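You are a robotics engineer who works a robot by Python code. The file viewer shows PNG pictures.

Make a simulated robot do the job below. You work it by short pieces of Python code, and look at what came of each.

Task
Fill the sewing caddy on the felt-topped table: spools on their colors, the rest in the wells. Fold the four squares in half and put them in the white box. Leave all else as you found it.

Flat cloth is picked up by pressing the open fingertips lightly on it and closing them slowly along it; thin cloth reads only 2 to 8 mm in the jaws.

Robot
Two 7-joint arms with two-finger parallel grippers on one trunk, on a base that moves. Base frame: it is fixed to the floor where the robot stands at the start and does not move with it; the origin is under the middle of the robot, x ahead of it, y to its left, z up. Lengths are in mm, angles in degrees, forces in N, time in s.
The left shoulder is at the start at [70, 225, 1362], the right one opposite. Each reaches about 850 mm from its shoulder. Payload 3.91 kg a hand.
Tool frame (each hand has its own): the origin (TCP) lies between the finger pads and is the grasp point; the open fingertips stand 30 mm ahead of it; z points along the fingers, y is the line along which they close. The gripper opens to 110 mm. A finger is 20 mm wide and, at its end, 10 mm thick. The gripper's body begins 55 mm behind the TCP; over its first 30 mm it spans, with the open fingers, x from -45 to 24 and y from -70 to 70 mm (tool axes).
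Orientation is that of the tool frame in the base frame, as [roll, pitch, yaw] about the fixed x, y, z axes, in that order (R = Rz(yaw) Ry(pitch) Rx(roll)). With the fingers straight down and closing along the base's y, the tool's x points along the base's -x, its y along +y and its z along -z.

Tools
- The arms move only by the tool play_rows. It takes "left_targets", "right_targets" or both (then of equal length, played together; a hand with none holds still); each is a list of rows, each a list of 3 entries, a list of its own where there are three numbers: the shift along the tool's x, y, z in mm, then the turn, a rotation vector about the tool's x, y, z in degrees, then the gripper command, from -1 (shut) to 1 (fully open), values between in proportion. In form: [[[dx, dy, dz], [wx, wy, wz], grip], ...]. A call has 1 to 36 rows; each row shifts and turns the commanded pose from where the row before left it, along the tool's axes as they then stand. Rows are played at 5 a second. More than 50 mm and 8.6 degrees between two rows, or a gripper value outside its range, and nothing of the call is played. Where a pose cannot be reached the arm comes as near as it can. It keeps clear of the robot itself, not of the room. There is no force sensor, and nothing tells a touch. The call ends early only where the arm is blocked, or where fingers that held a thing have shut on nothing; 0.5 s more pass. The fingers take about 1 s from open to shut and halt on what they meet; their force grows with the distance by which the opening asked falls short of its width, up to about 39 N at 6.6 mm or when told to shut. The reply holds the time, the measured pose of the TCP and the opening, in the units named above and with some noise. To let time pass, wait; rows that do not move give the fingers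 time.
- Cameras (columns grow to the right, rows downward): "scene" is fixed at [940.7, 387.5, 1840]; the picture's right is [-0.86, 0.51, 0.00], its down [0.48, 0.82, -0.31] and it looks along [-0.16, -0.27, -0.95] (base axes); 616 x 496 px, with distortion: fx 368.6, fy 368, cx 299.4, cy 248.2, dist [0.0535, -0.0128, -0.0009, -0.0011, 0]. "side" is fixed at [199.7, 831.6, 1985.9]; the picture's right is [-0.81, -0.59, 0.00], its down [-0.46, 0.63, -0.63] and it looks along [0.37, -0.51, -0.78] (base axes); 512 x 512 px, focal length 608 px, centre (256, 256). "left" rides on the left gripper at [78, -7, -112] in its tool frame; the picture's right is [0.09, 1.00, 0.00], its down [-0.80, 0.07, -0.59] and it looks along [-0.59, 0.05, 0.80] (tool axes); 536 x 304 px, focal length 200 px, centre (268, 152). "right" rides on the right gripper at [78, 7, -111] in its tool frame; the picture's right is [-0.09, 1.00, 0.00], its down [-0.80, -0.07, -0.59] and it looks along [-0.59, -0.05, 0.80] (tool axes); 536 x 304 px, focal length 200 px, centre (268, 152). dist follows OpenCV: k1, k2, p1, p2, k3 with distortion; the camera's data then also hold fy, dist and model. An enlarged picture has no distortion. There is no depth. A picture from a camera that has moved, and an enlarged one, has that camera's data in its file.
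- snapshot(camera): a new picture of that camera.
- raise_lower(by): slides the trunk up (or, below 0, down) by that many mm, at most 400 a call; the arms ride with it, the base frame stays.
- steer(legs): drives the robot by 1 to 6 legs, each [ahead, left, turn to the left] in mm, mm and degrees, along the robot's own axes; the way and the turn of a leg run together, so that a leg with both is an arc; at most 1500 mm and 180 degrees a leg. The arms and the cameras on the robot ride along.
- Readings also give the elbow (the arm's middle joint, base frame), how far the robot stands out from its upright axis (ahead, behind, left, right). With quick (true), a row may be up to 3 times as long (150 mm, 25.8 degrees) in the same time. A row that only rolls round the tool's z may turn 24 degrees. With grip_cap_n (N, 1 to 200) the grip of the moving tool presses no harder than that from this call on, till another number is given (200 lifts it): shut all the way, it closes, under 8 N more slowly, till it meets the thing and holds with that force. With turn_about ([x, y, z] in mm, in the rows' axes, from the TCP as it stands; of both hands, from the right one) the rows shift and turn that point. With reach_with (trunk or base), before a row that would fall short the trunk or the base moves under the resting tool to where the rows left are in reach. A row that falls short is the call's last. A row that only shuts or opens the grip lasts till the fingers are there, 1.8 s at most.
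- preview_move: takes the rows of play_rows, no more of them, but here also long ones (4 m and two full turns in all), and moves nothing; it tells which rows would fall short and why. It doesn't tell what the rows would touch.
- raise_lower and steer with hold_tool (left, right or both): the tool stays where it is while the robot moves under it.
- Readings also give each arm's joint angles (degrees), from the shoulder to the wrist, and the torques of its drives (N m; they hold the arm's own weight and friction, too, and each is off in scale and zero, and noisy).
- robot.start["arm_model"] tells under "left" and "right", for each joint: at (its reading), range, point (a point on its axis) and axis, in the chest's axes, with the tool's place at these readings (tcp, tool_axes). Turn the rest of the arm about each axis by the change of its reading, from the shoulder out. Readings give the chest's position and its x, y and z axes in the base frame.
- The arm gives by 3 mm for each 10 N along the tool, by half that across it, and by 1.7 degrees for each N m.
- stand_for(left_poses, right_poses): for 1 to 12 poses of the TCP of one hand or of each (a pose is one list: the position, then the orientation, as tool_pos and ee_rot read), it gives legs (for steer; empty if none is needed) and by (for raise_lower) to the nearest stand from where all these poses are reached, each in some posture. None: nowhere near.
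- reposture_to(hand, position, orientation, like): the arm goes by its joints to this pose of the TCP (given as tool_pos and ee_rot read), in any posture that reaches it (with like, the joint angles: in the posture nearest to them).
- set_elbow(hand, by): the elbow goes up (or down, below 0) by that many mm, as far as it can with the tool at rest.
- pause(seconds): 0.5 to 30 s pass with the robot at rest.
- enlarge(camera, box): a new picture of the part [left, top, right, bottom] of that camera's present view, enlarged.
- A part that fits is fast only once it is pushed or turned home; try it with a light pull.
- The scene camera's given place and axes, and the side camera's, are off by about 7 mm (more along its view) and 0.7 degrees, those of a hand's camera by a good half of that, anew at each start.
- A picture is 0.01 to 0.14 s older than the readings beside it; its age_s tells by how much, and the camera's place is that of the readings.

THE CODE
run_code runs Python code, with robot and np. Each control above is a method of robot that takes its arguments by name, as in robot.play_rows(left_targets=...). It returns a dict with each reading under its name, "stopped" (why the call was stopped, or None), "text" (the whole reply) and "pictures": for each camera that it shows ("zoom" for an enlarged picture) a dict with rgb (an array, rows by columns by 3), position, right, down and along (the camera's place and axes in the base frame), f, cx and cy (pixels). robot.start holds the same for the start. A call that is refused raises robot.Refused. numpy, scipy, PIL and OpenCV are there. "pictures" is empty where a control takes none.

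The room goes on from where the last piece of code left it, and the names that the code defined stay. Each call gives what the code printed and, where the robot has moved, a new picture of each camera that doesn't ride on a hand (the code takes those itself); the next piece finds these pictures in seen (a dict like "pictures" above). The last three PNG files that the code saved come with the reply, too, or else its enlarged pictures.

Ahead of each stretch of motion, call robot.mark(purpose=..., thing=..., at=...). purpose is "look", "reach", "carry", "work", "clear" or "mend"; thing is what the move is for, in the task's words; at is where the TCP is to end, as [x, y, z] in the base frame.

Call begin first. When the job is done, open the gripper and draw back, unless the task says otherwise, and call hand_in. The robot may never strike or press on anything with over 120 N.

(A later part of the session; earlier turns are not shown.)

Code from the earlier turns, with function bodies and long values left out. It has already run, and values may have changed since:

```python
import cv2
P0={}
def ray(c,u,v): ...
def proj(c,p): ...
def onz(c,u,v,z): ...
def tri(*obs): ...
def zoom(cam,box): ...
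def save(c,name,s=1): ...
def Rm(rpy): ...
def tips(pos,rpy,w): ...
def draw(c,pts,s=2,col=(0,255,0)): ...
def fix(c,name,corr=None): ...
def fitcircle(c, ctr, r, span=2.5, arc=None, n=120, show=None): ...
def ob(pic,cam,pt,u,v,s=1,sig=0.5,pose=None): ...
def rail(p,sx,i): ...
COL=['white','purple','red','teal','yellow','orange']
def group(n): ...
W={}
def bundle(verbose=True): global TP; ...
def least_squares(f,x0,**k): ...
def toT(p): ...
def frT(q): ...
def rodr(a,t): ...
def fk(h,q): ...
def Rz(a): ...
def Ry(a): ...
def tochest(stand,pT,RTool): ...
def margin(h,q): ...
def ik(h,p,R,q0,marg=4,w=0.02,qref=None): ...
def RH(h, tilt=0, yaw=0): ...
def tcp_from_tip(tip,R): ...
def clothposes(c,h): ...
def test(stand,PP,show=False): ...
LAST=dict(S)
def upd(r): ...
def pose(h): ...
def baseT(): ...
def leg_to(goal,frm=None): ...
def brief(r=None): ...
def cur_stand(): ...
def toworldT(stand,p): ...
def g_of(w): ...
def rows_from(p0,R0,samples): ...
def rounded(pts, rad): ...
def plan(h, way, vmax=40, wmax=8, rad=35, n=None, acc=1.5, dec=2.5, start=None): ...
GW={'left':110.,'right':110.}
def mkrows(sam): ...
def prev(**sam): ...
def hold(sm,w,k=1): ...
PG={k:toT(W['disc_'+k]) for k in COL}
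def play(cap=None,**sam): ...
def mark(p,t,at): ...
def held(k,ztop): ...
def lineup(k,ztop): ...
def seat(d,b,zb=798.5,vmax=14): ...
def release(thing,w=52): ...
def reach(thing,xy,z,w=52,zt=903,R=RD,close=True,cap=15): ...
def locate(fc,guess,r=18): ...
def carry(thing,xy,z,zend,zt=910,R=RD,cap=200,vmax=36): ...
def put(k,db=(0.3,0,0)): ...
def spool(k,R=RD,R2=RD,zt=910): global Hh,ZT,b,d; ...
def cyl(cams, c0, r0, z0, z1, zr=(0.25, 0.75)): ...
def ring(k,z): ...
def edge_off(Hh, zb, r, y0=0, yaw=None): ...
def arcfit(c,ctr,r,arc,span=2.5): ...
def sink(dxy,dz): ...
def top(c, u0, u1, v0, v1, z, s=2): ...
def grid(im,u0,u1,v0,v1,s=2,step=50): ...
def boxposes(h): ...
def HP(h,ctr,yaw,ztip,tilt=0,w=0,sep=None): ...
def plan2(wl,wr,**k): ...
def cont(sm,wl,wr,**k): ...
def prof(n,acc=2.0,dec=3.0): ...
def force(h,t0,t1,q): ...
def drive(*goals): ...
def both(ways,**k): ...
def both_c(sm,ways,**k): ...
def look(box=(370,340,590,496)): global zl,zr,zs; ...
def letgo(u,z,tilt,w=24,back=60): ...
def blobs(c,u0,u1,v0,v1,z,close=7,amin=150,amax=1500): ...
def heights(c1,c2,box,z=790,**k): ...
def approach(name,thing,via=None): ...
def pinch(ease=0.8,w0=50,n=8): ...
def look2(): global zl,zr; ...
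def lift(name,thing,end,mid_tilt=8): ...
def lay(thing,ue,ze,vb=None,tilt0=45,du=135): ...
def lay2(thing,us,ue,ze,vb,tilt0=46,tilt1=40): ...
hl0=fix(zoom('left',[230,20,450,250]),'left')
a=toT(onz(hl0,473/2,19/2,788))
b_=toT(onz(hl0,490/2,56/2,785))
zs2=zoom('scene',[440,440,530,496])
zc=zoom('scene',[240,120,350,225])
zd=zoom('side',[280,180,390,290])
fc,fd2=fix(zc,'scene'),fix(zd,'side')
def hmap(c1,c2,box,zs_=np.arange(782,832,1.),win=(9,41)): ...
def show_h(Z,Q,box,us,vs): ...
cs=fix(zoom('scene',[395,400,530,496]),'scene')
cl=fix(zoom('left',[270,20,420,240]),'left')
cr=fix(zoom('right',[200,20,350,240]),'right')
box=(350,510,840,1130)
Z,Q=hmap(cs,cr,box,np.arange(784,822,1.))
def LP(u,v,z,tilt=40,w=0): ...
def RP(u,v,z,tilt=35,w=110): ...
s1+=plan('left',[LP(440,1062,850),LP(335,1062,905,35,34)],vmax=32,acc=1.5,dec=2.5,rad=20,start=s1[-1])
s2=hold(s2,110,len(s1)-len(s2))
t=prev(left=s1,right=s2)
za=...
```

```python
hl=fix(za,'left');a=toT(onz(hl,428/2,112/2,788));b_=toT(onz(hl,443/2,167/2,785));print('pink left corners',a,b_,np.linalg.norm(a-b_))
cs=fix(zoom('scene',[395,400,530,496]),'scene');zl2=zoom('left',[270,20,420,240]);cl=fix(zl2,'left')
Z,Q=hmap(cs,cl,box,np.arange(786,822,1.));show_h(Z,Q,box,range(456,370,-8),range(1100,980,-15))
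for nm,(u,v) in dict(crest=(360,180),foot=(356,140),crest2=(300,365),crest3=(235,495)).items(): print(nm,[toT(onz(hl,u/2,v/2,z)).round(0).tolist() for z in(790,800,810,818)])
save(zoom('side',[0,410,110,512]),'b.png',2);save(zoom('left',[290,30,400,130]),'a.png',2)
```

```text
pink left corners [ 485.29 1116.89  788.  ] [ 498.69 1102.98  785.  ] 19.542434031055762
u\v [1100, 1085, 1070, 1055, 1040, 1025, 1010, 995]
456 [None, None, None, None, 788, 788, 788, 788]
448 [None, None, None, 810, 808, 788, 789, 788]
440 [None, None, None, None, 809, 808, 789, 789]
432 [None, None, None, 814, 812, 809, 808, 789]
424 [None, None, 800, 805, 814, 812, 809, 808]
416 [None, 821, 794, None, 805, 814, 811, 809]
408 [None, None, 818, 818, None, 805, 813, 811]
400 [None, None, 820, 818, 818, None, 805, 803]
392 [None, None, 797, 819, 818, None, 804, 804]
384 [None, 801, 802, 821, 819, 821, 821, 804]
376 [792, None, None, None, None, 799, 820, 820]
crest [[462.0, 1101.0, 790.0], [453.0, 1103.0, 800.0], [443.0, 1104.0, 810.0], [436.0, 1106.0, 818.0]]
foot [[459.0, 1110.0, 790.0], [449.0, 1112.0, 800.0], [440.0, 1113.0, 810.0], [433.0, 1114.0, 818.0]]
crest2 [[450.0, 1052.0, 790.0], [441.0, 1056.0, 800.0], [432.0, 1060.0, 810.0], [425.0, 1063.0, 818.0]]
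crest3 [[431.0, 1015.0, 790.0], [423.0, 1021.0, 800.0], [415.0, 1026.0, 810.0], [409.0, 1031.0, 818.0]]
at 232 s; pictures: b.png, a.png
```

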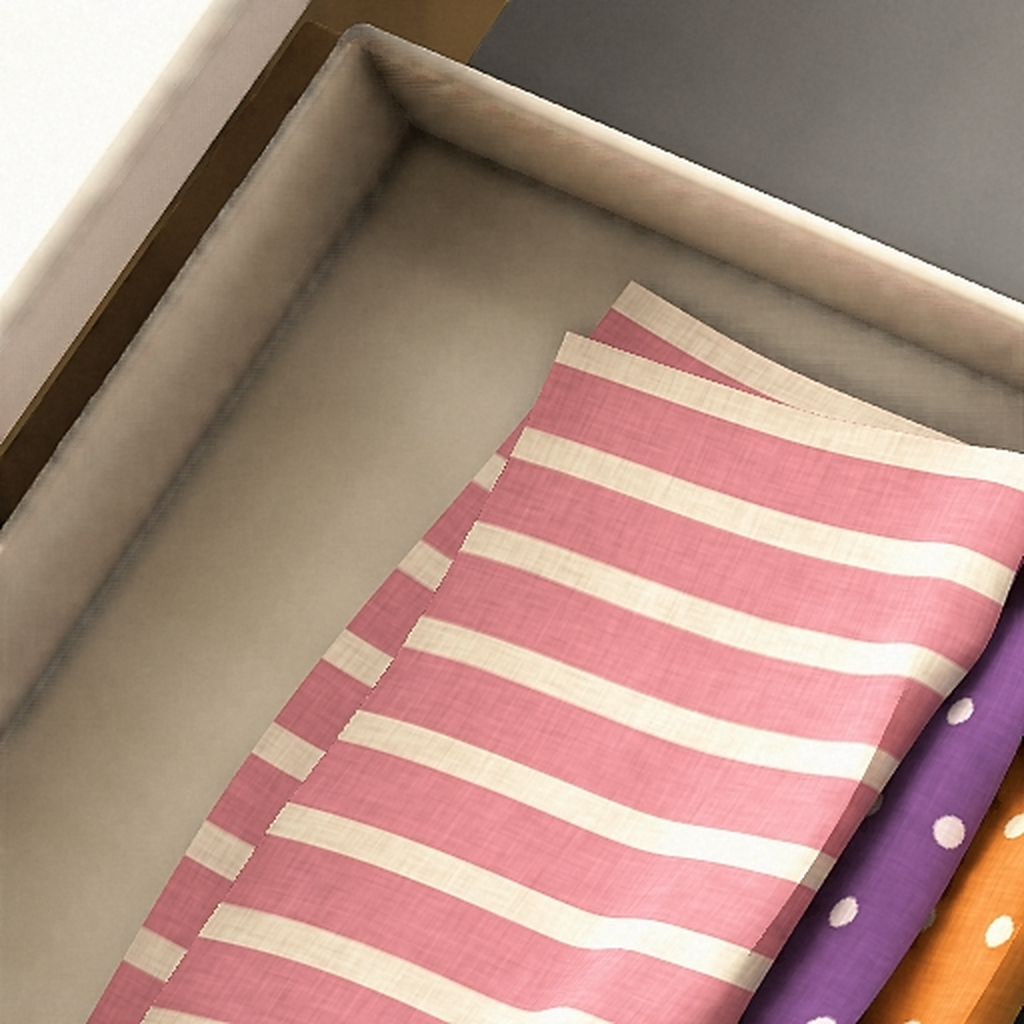

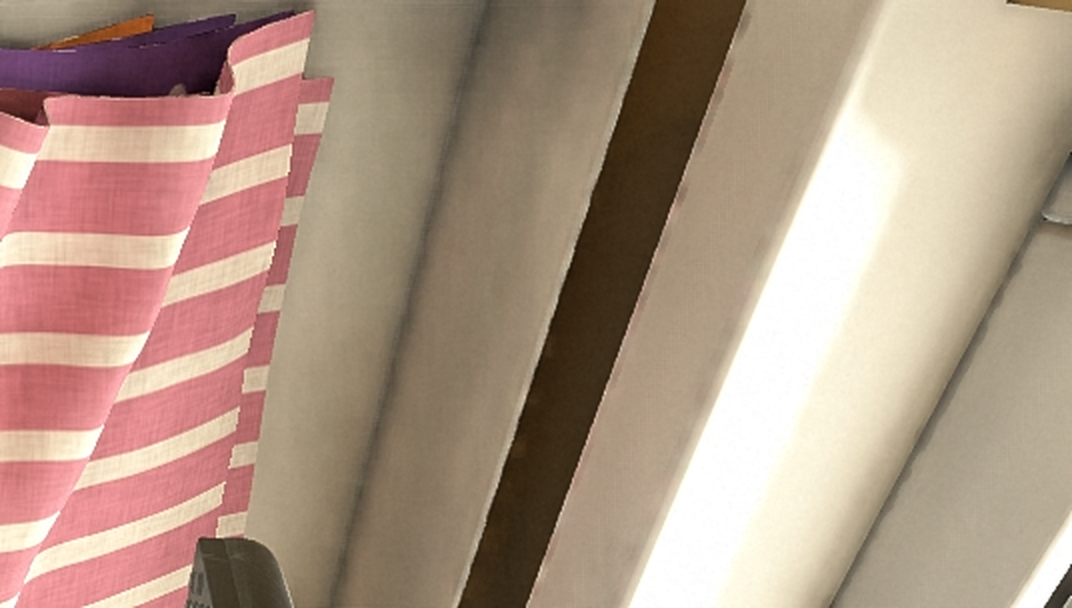

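```python
GW['left']=0.
s1=plan('left',[LP(420,1084,855,44),LP(432,1085,822,44)],vmax=28,acc=2,dec=2.5,rad=20)
s1+=plan('left',[LP(441,1085,805,44),LP(453,1084,797.5,44),LP(477,1080,796.8,44),LP(478,1080,815,44)],vmax=8,acc=.5,dec=.5,rad=7,start=s1[-1])
s1+=plan('left',[LP(455,1078,862,42,10),LP(215,1045,945,35,110)],vmax=40,acc=1.5,dec=3,rad=30,start=s1[-1])
t=prev(left=s1);print(len(s1),t)
if t=='every row is in reach':
    mark('mend','pink square',LP(477,1080,797,44)[0]);play(left=s1);brief()
    zs=zoom('scene',[370,340,590,496]);hs=fix(zs,'scene');save(grid(top(hs,200,560,820,1160,790,3),200,560,820,1160,3),'c.png')
    za=zoom('left',[240,20,400,190]);save(za,'a.png',2);save(zoom('left',[280,40,360,100]),'b.png',2)
```

```text
27 every row is in reach
t 238.1 stopped None base [-274.5  840.4    8.9] chest z 1254.5
  left [ 197.6 1045.5  969.8] rpyT [144.7   0.   89.9] w 108.0 q [0.6, 0.0, -6.0, 122.3, -34.6, -86.9, -57.9]
  right [172.5 849.9 974.8] rpyT [-145.2   -0.1  -89.9] w 108.4 q [108.9, 12.6, -117.9, 119.8, -75.1, -27.2, 115.5]
at 238 s; pictures: scene, side, c.png, a.png, b.png
```

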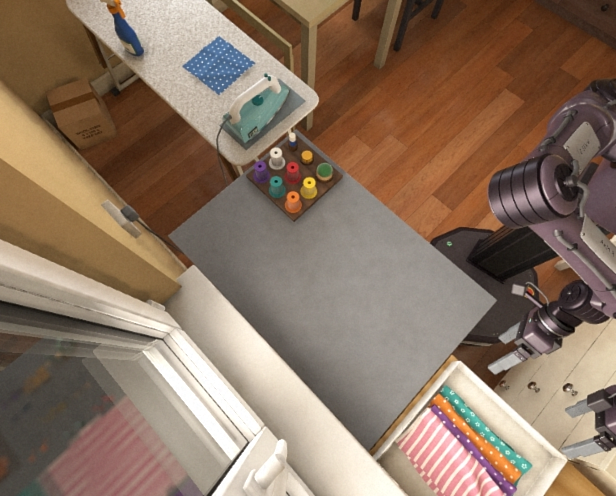

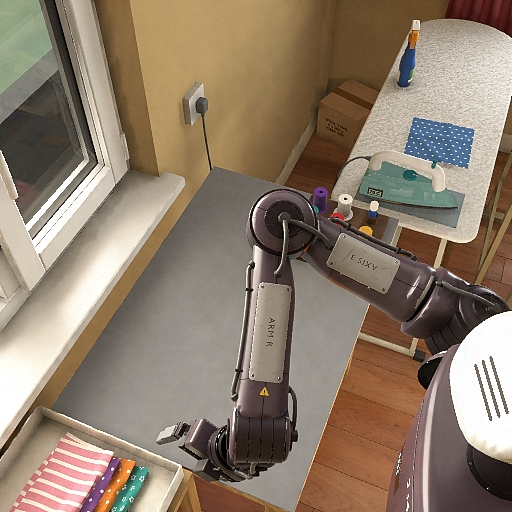

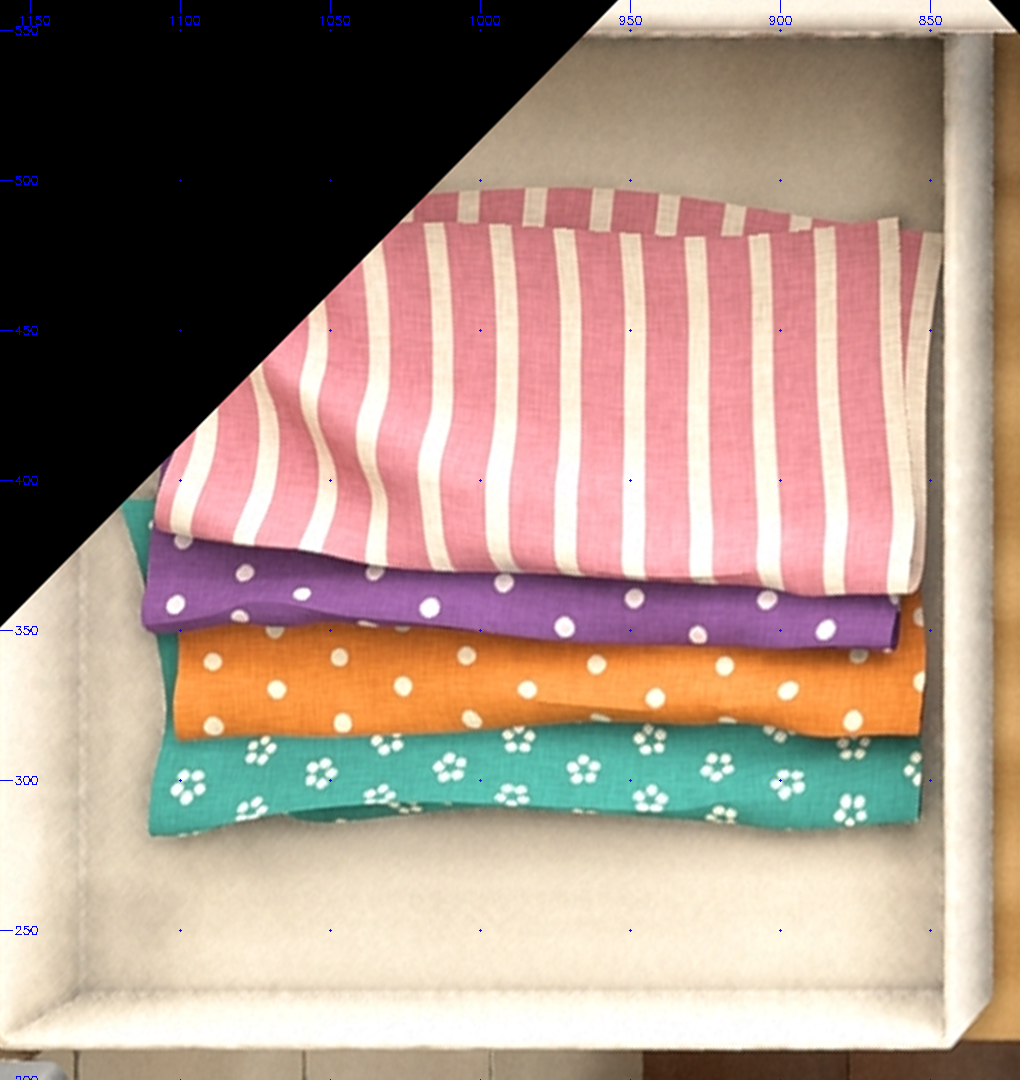

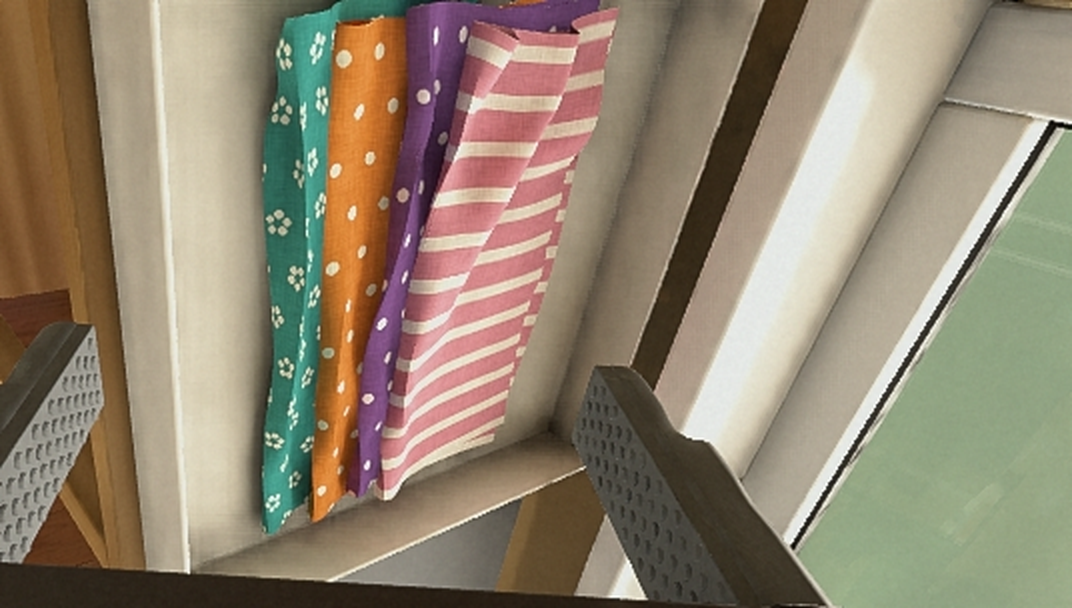

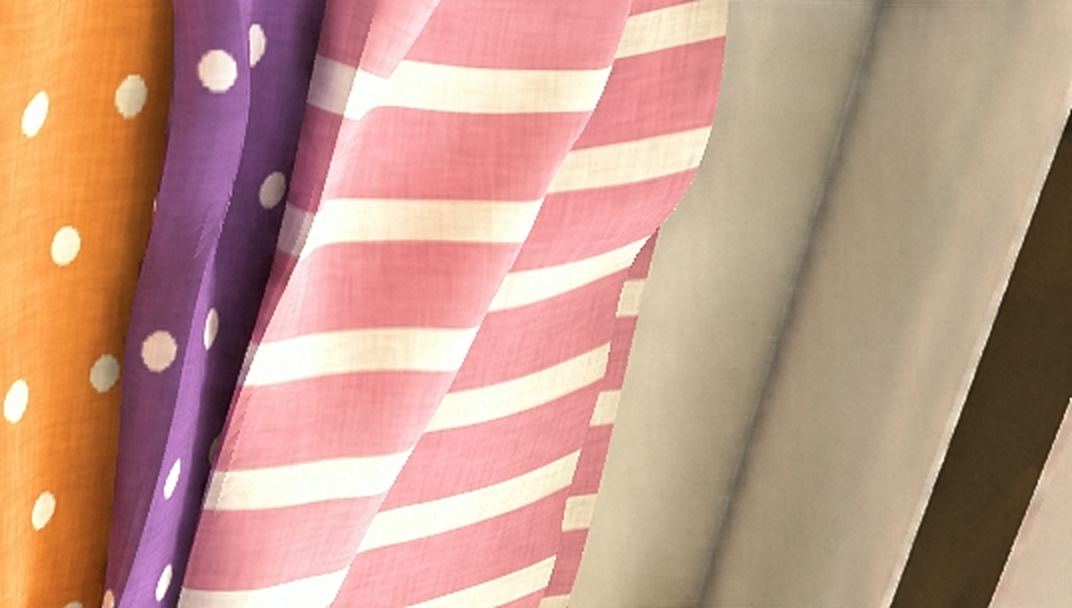

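```python
za=zoom('left',[250,0,390,110]);hl=fix(za,'left');save(za,'a.png',2)
h0=fix(zoom('left',[240,20,400,190]),'left');print('top corner',[toT(onz(h0,617/2,8/2,z)).round(0) for z in(788,793)])
cs=fix(zoom('scene',[395,400,530,496]),'scene');Z,Q=hmap(cs,h0,box,np.arange(786,812,1.));show_h(Z,Q,box,range(448,380,-8),range(1070,980,-15))
now=robot.snapshot(camera='scene')['pictures']['scene']['rgb'];save(np.hstack([P0['scene']['rgb'],now]),'b.png',1.3)
print(LAST['left_width'],LAST['right_width'])
```

```text
top corner [array([ 491., 1111.,  788.]), array([ 485., 1111.,  793.])]
u\v [1070, 1055, 1040, 1025, 1010, 995]
448 [None, None, 811, 810, 789, 789]
440 [None, None, None, 811, 790, 789]
432 [None, 803, None, None, 811, 811]
424 [793, None, 804, None, None, 811]
416 [791, None, None, 806, None, None]
408 [790, 794, None, 804, None, None]
400 [794, 792, None, None, 806, 804]
392 [799, None, 795, None, 805, 805]
384 [801, 799, 799, 800, 803, 805]
108.0 108.4
at 238 s; pictures: a.png, b.png
```

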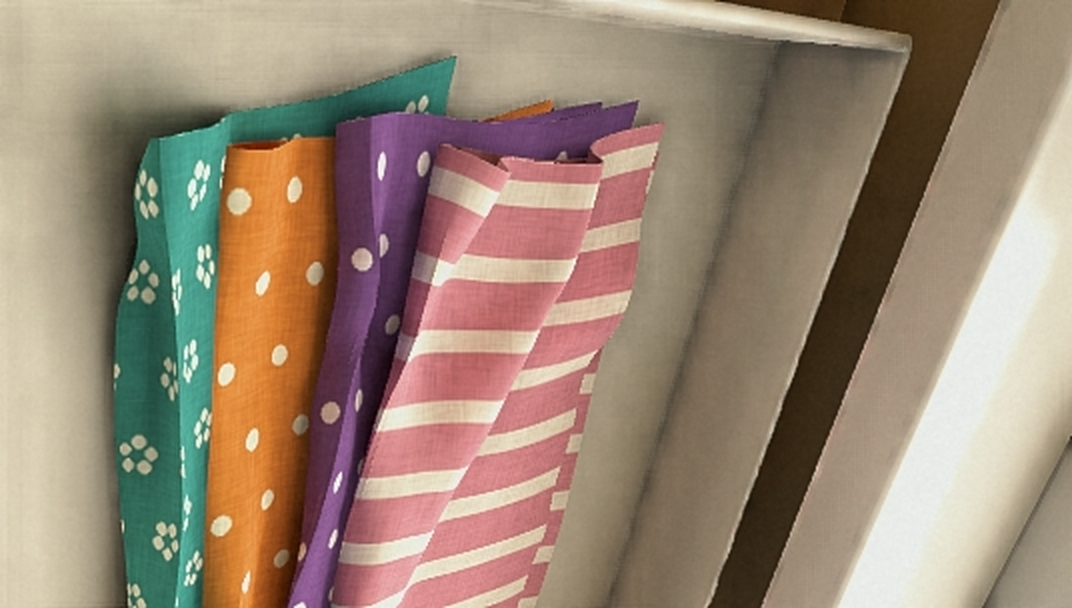

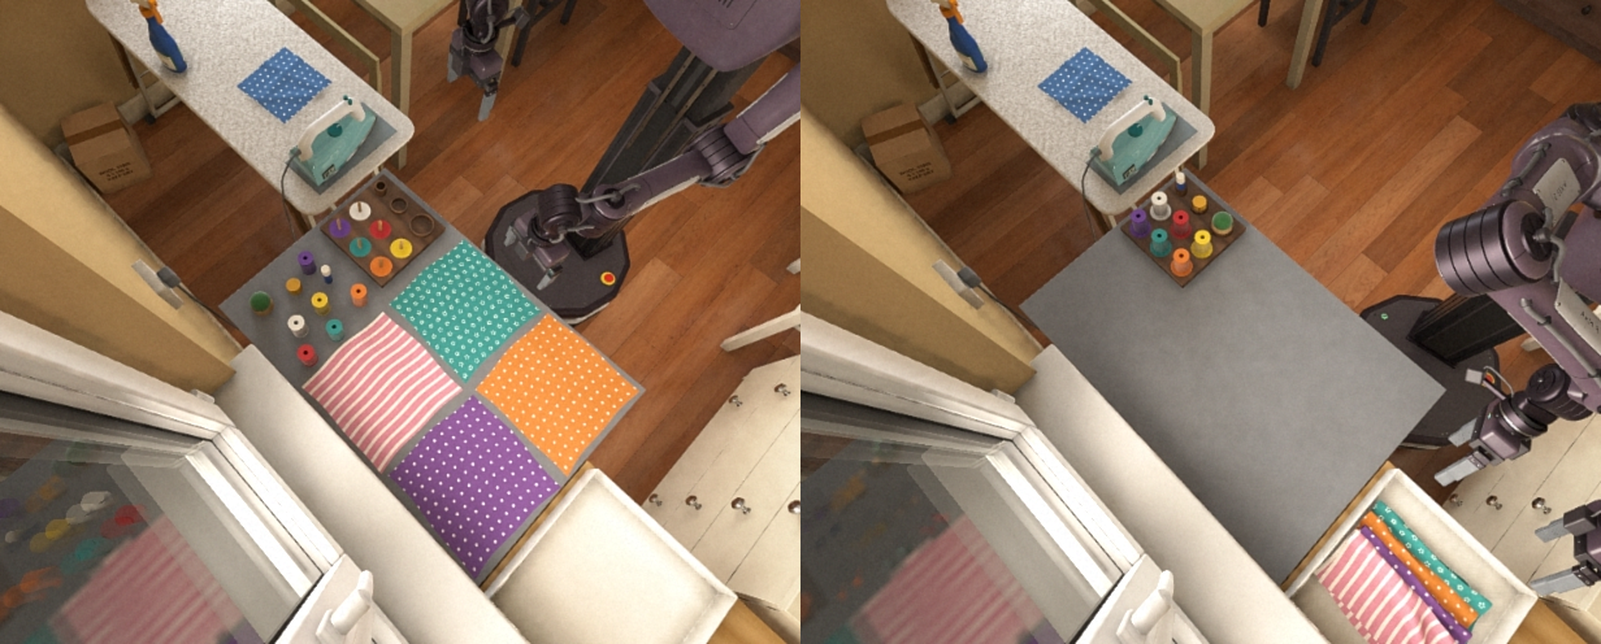

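Request:
hand_in()

```text
Handed in.
```

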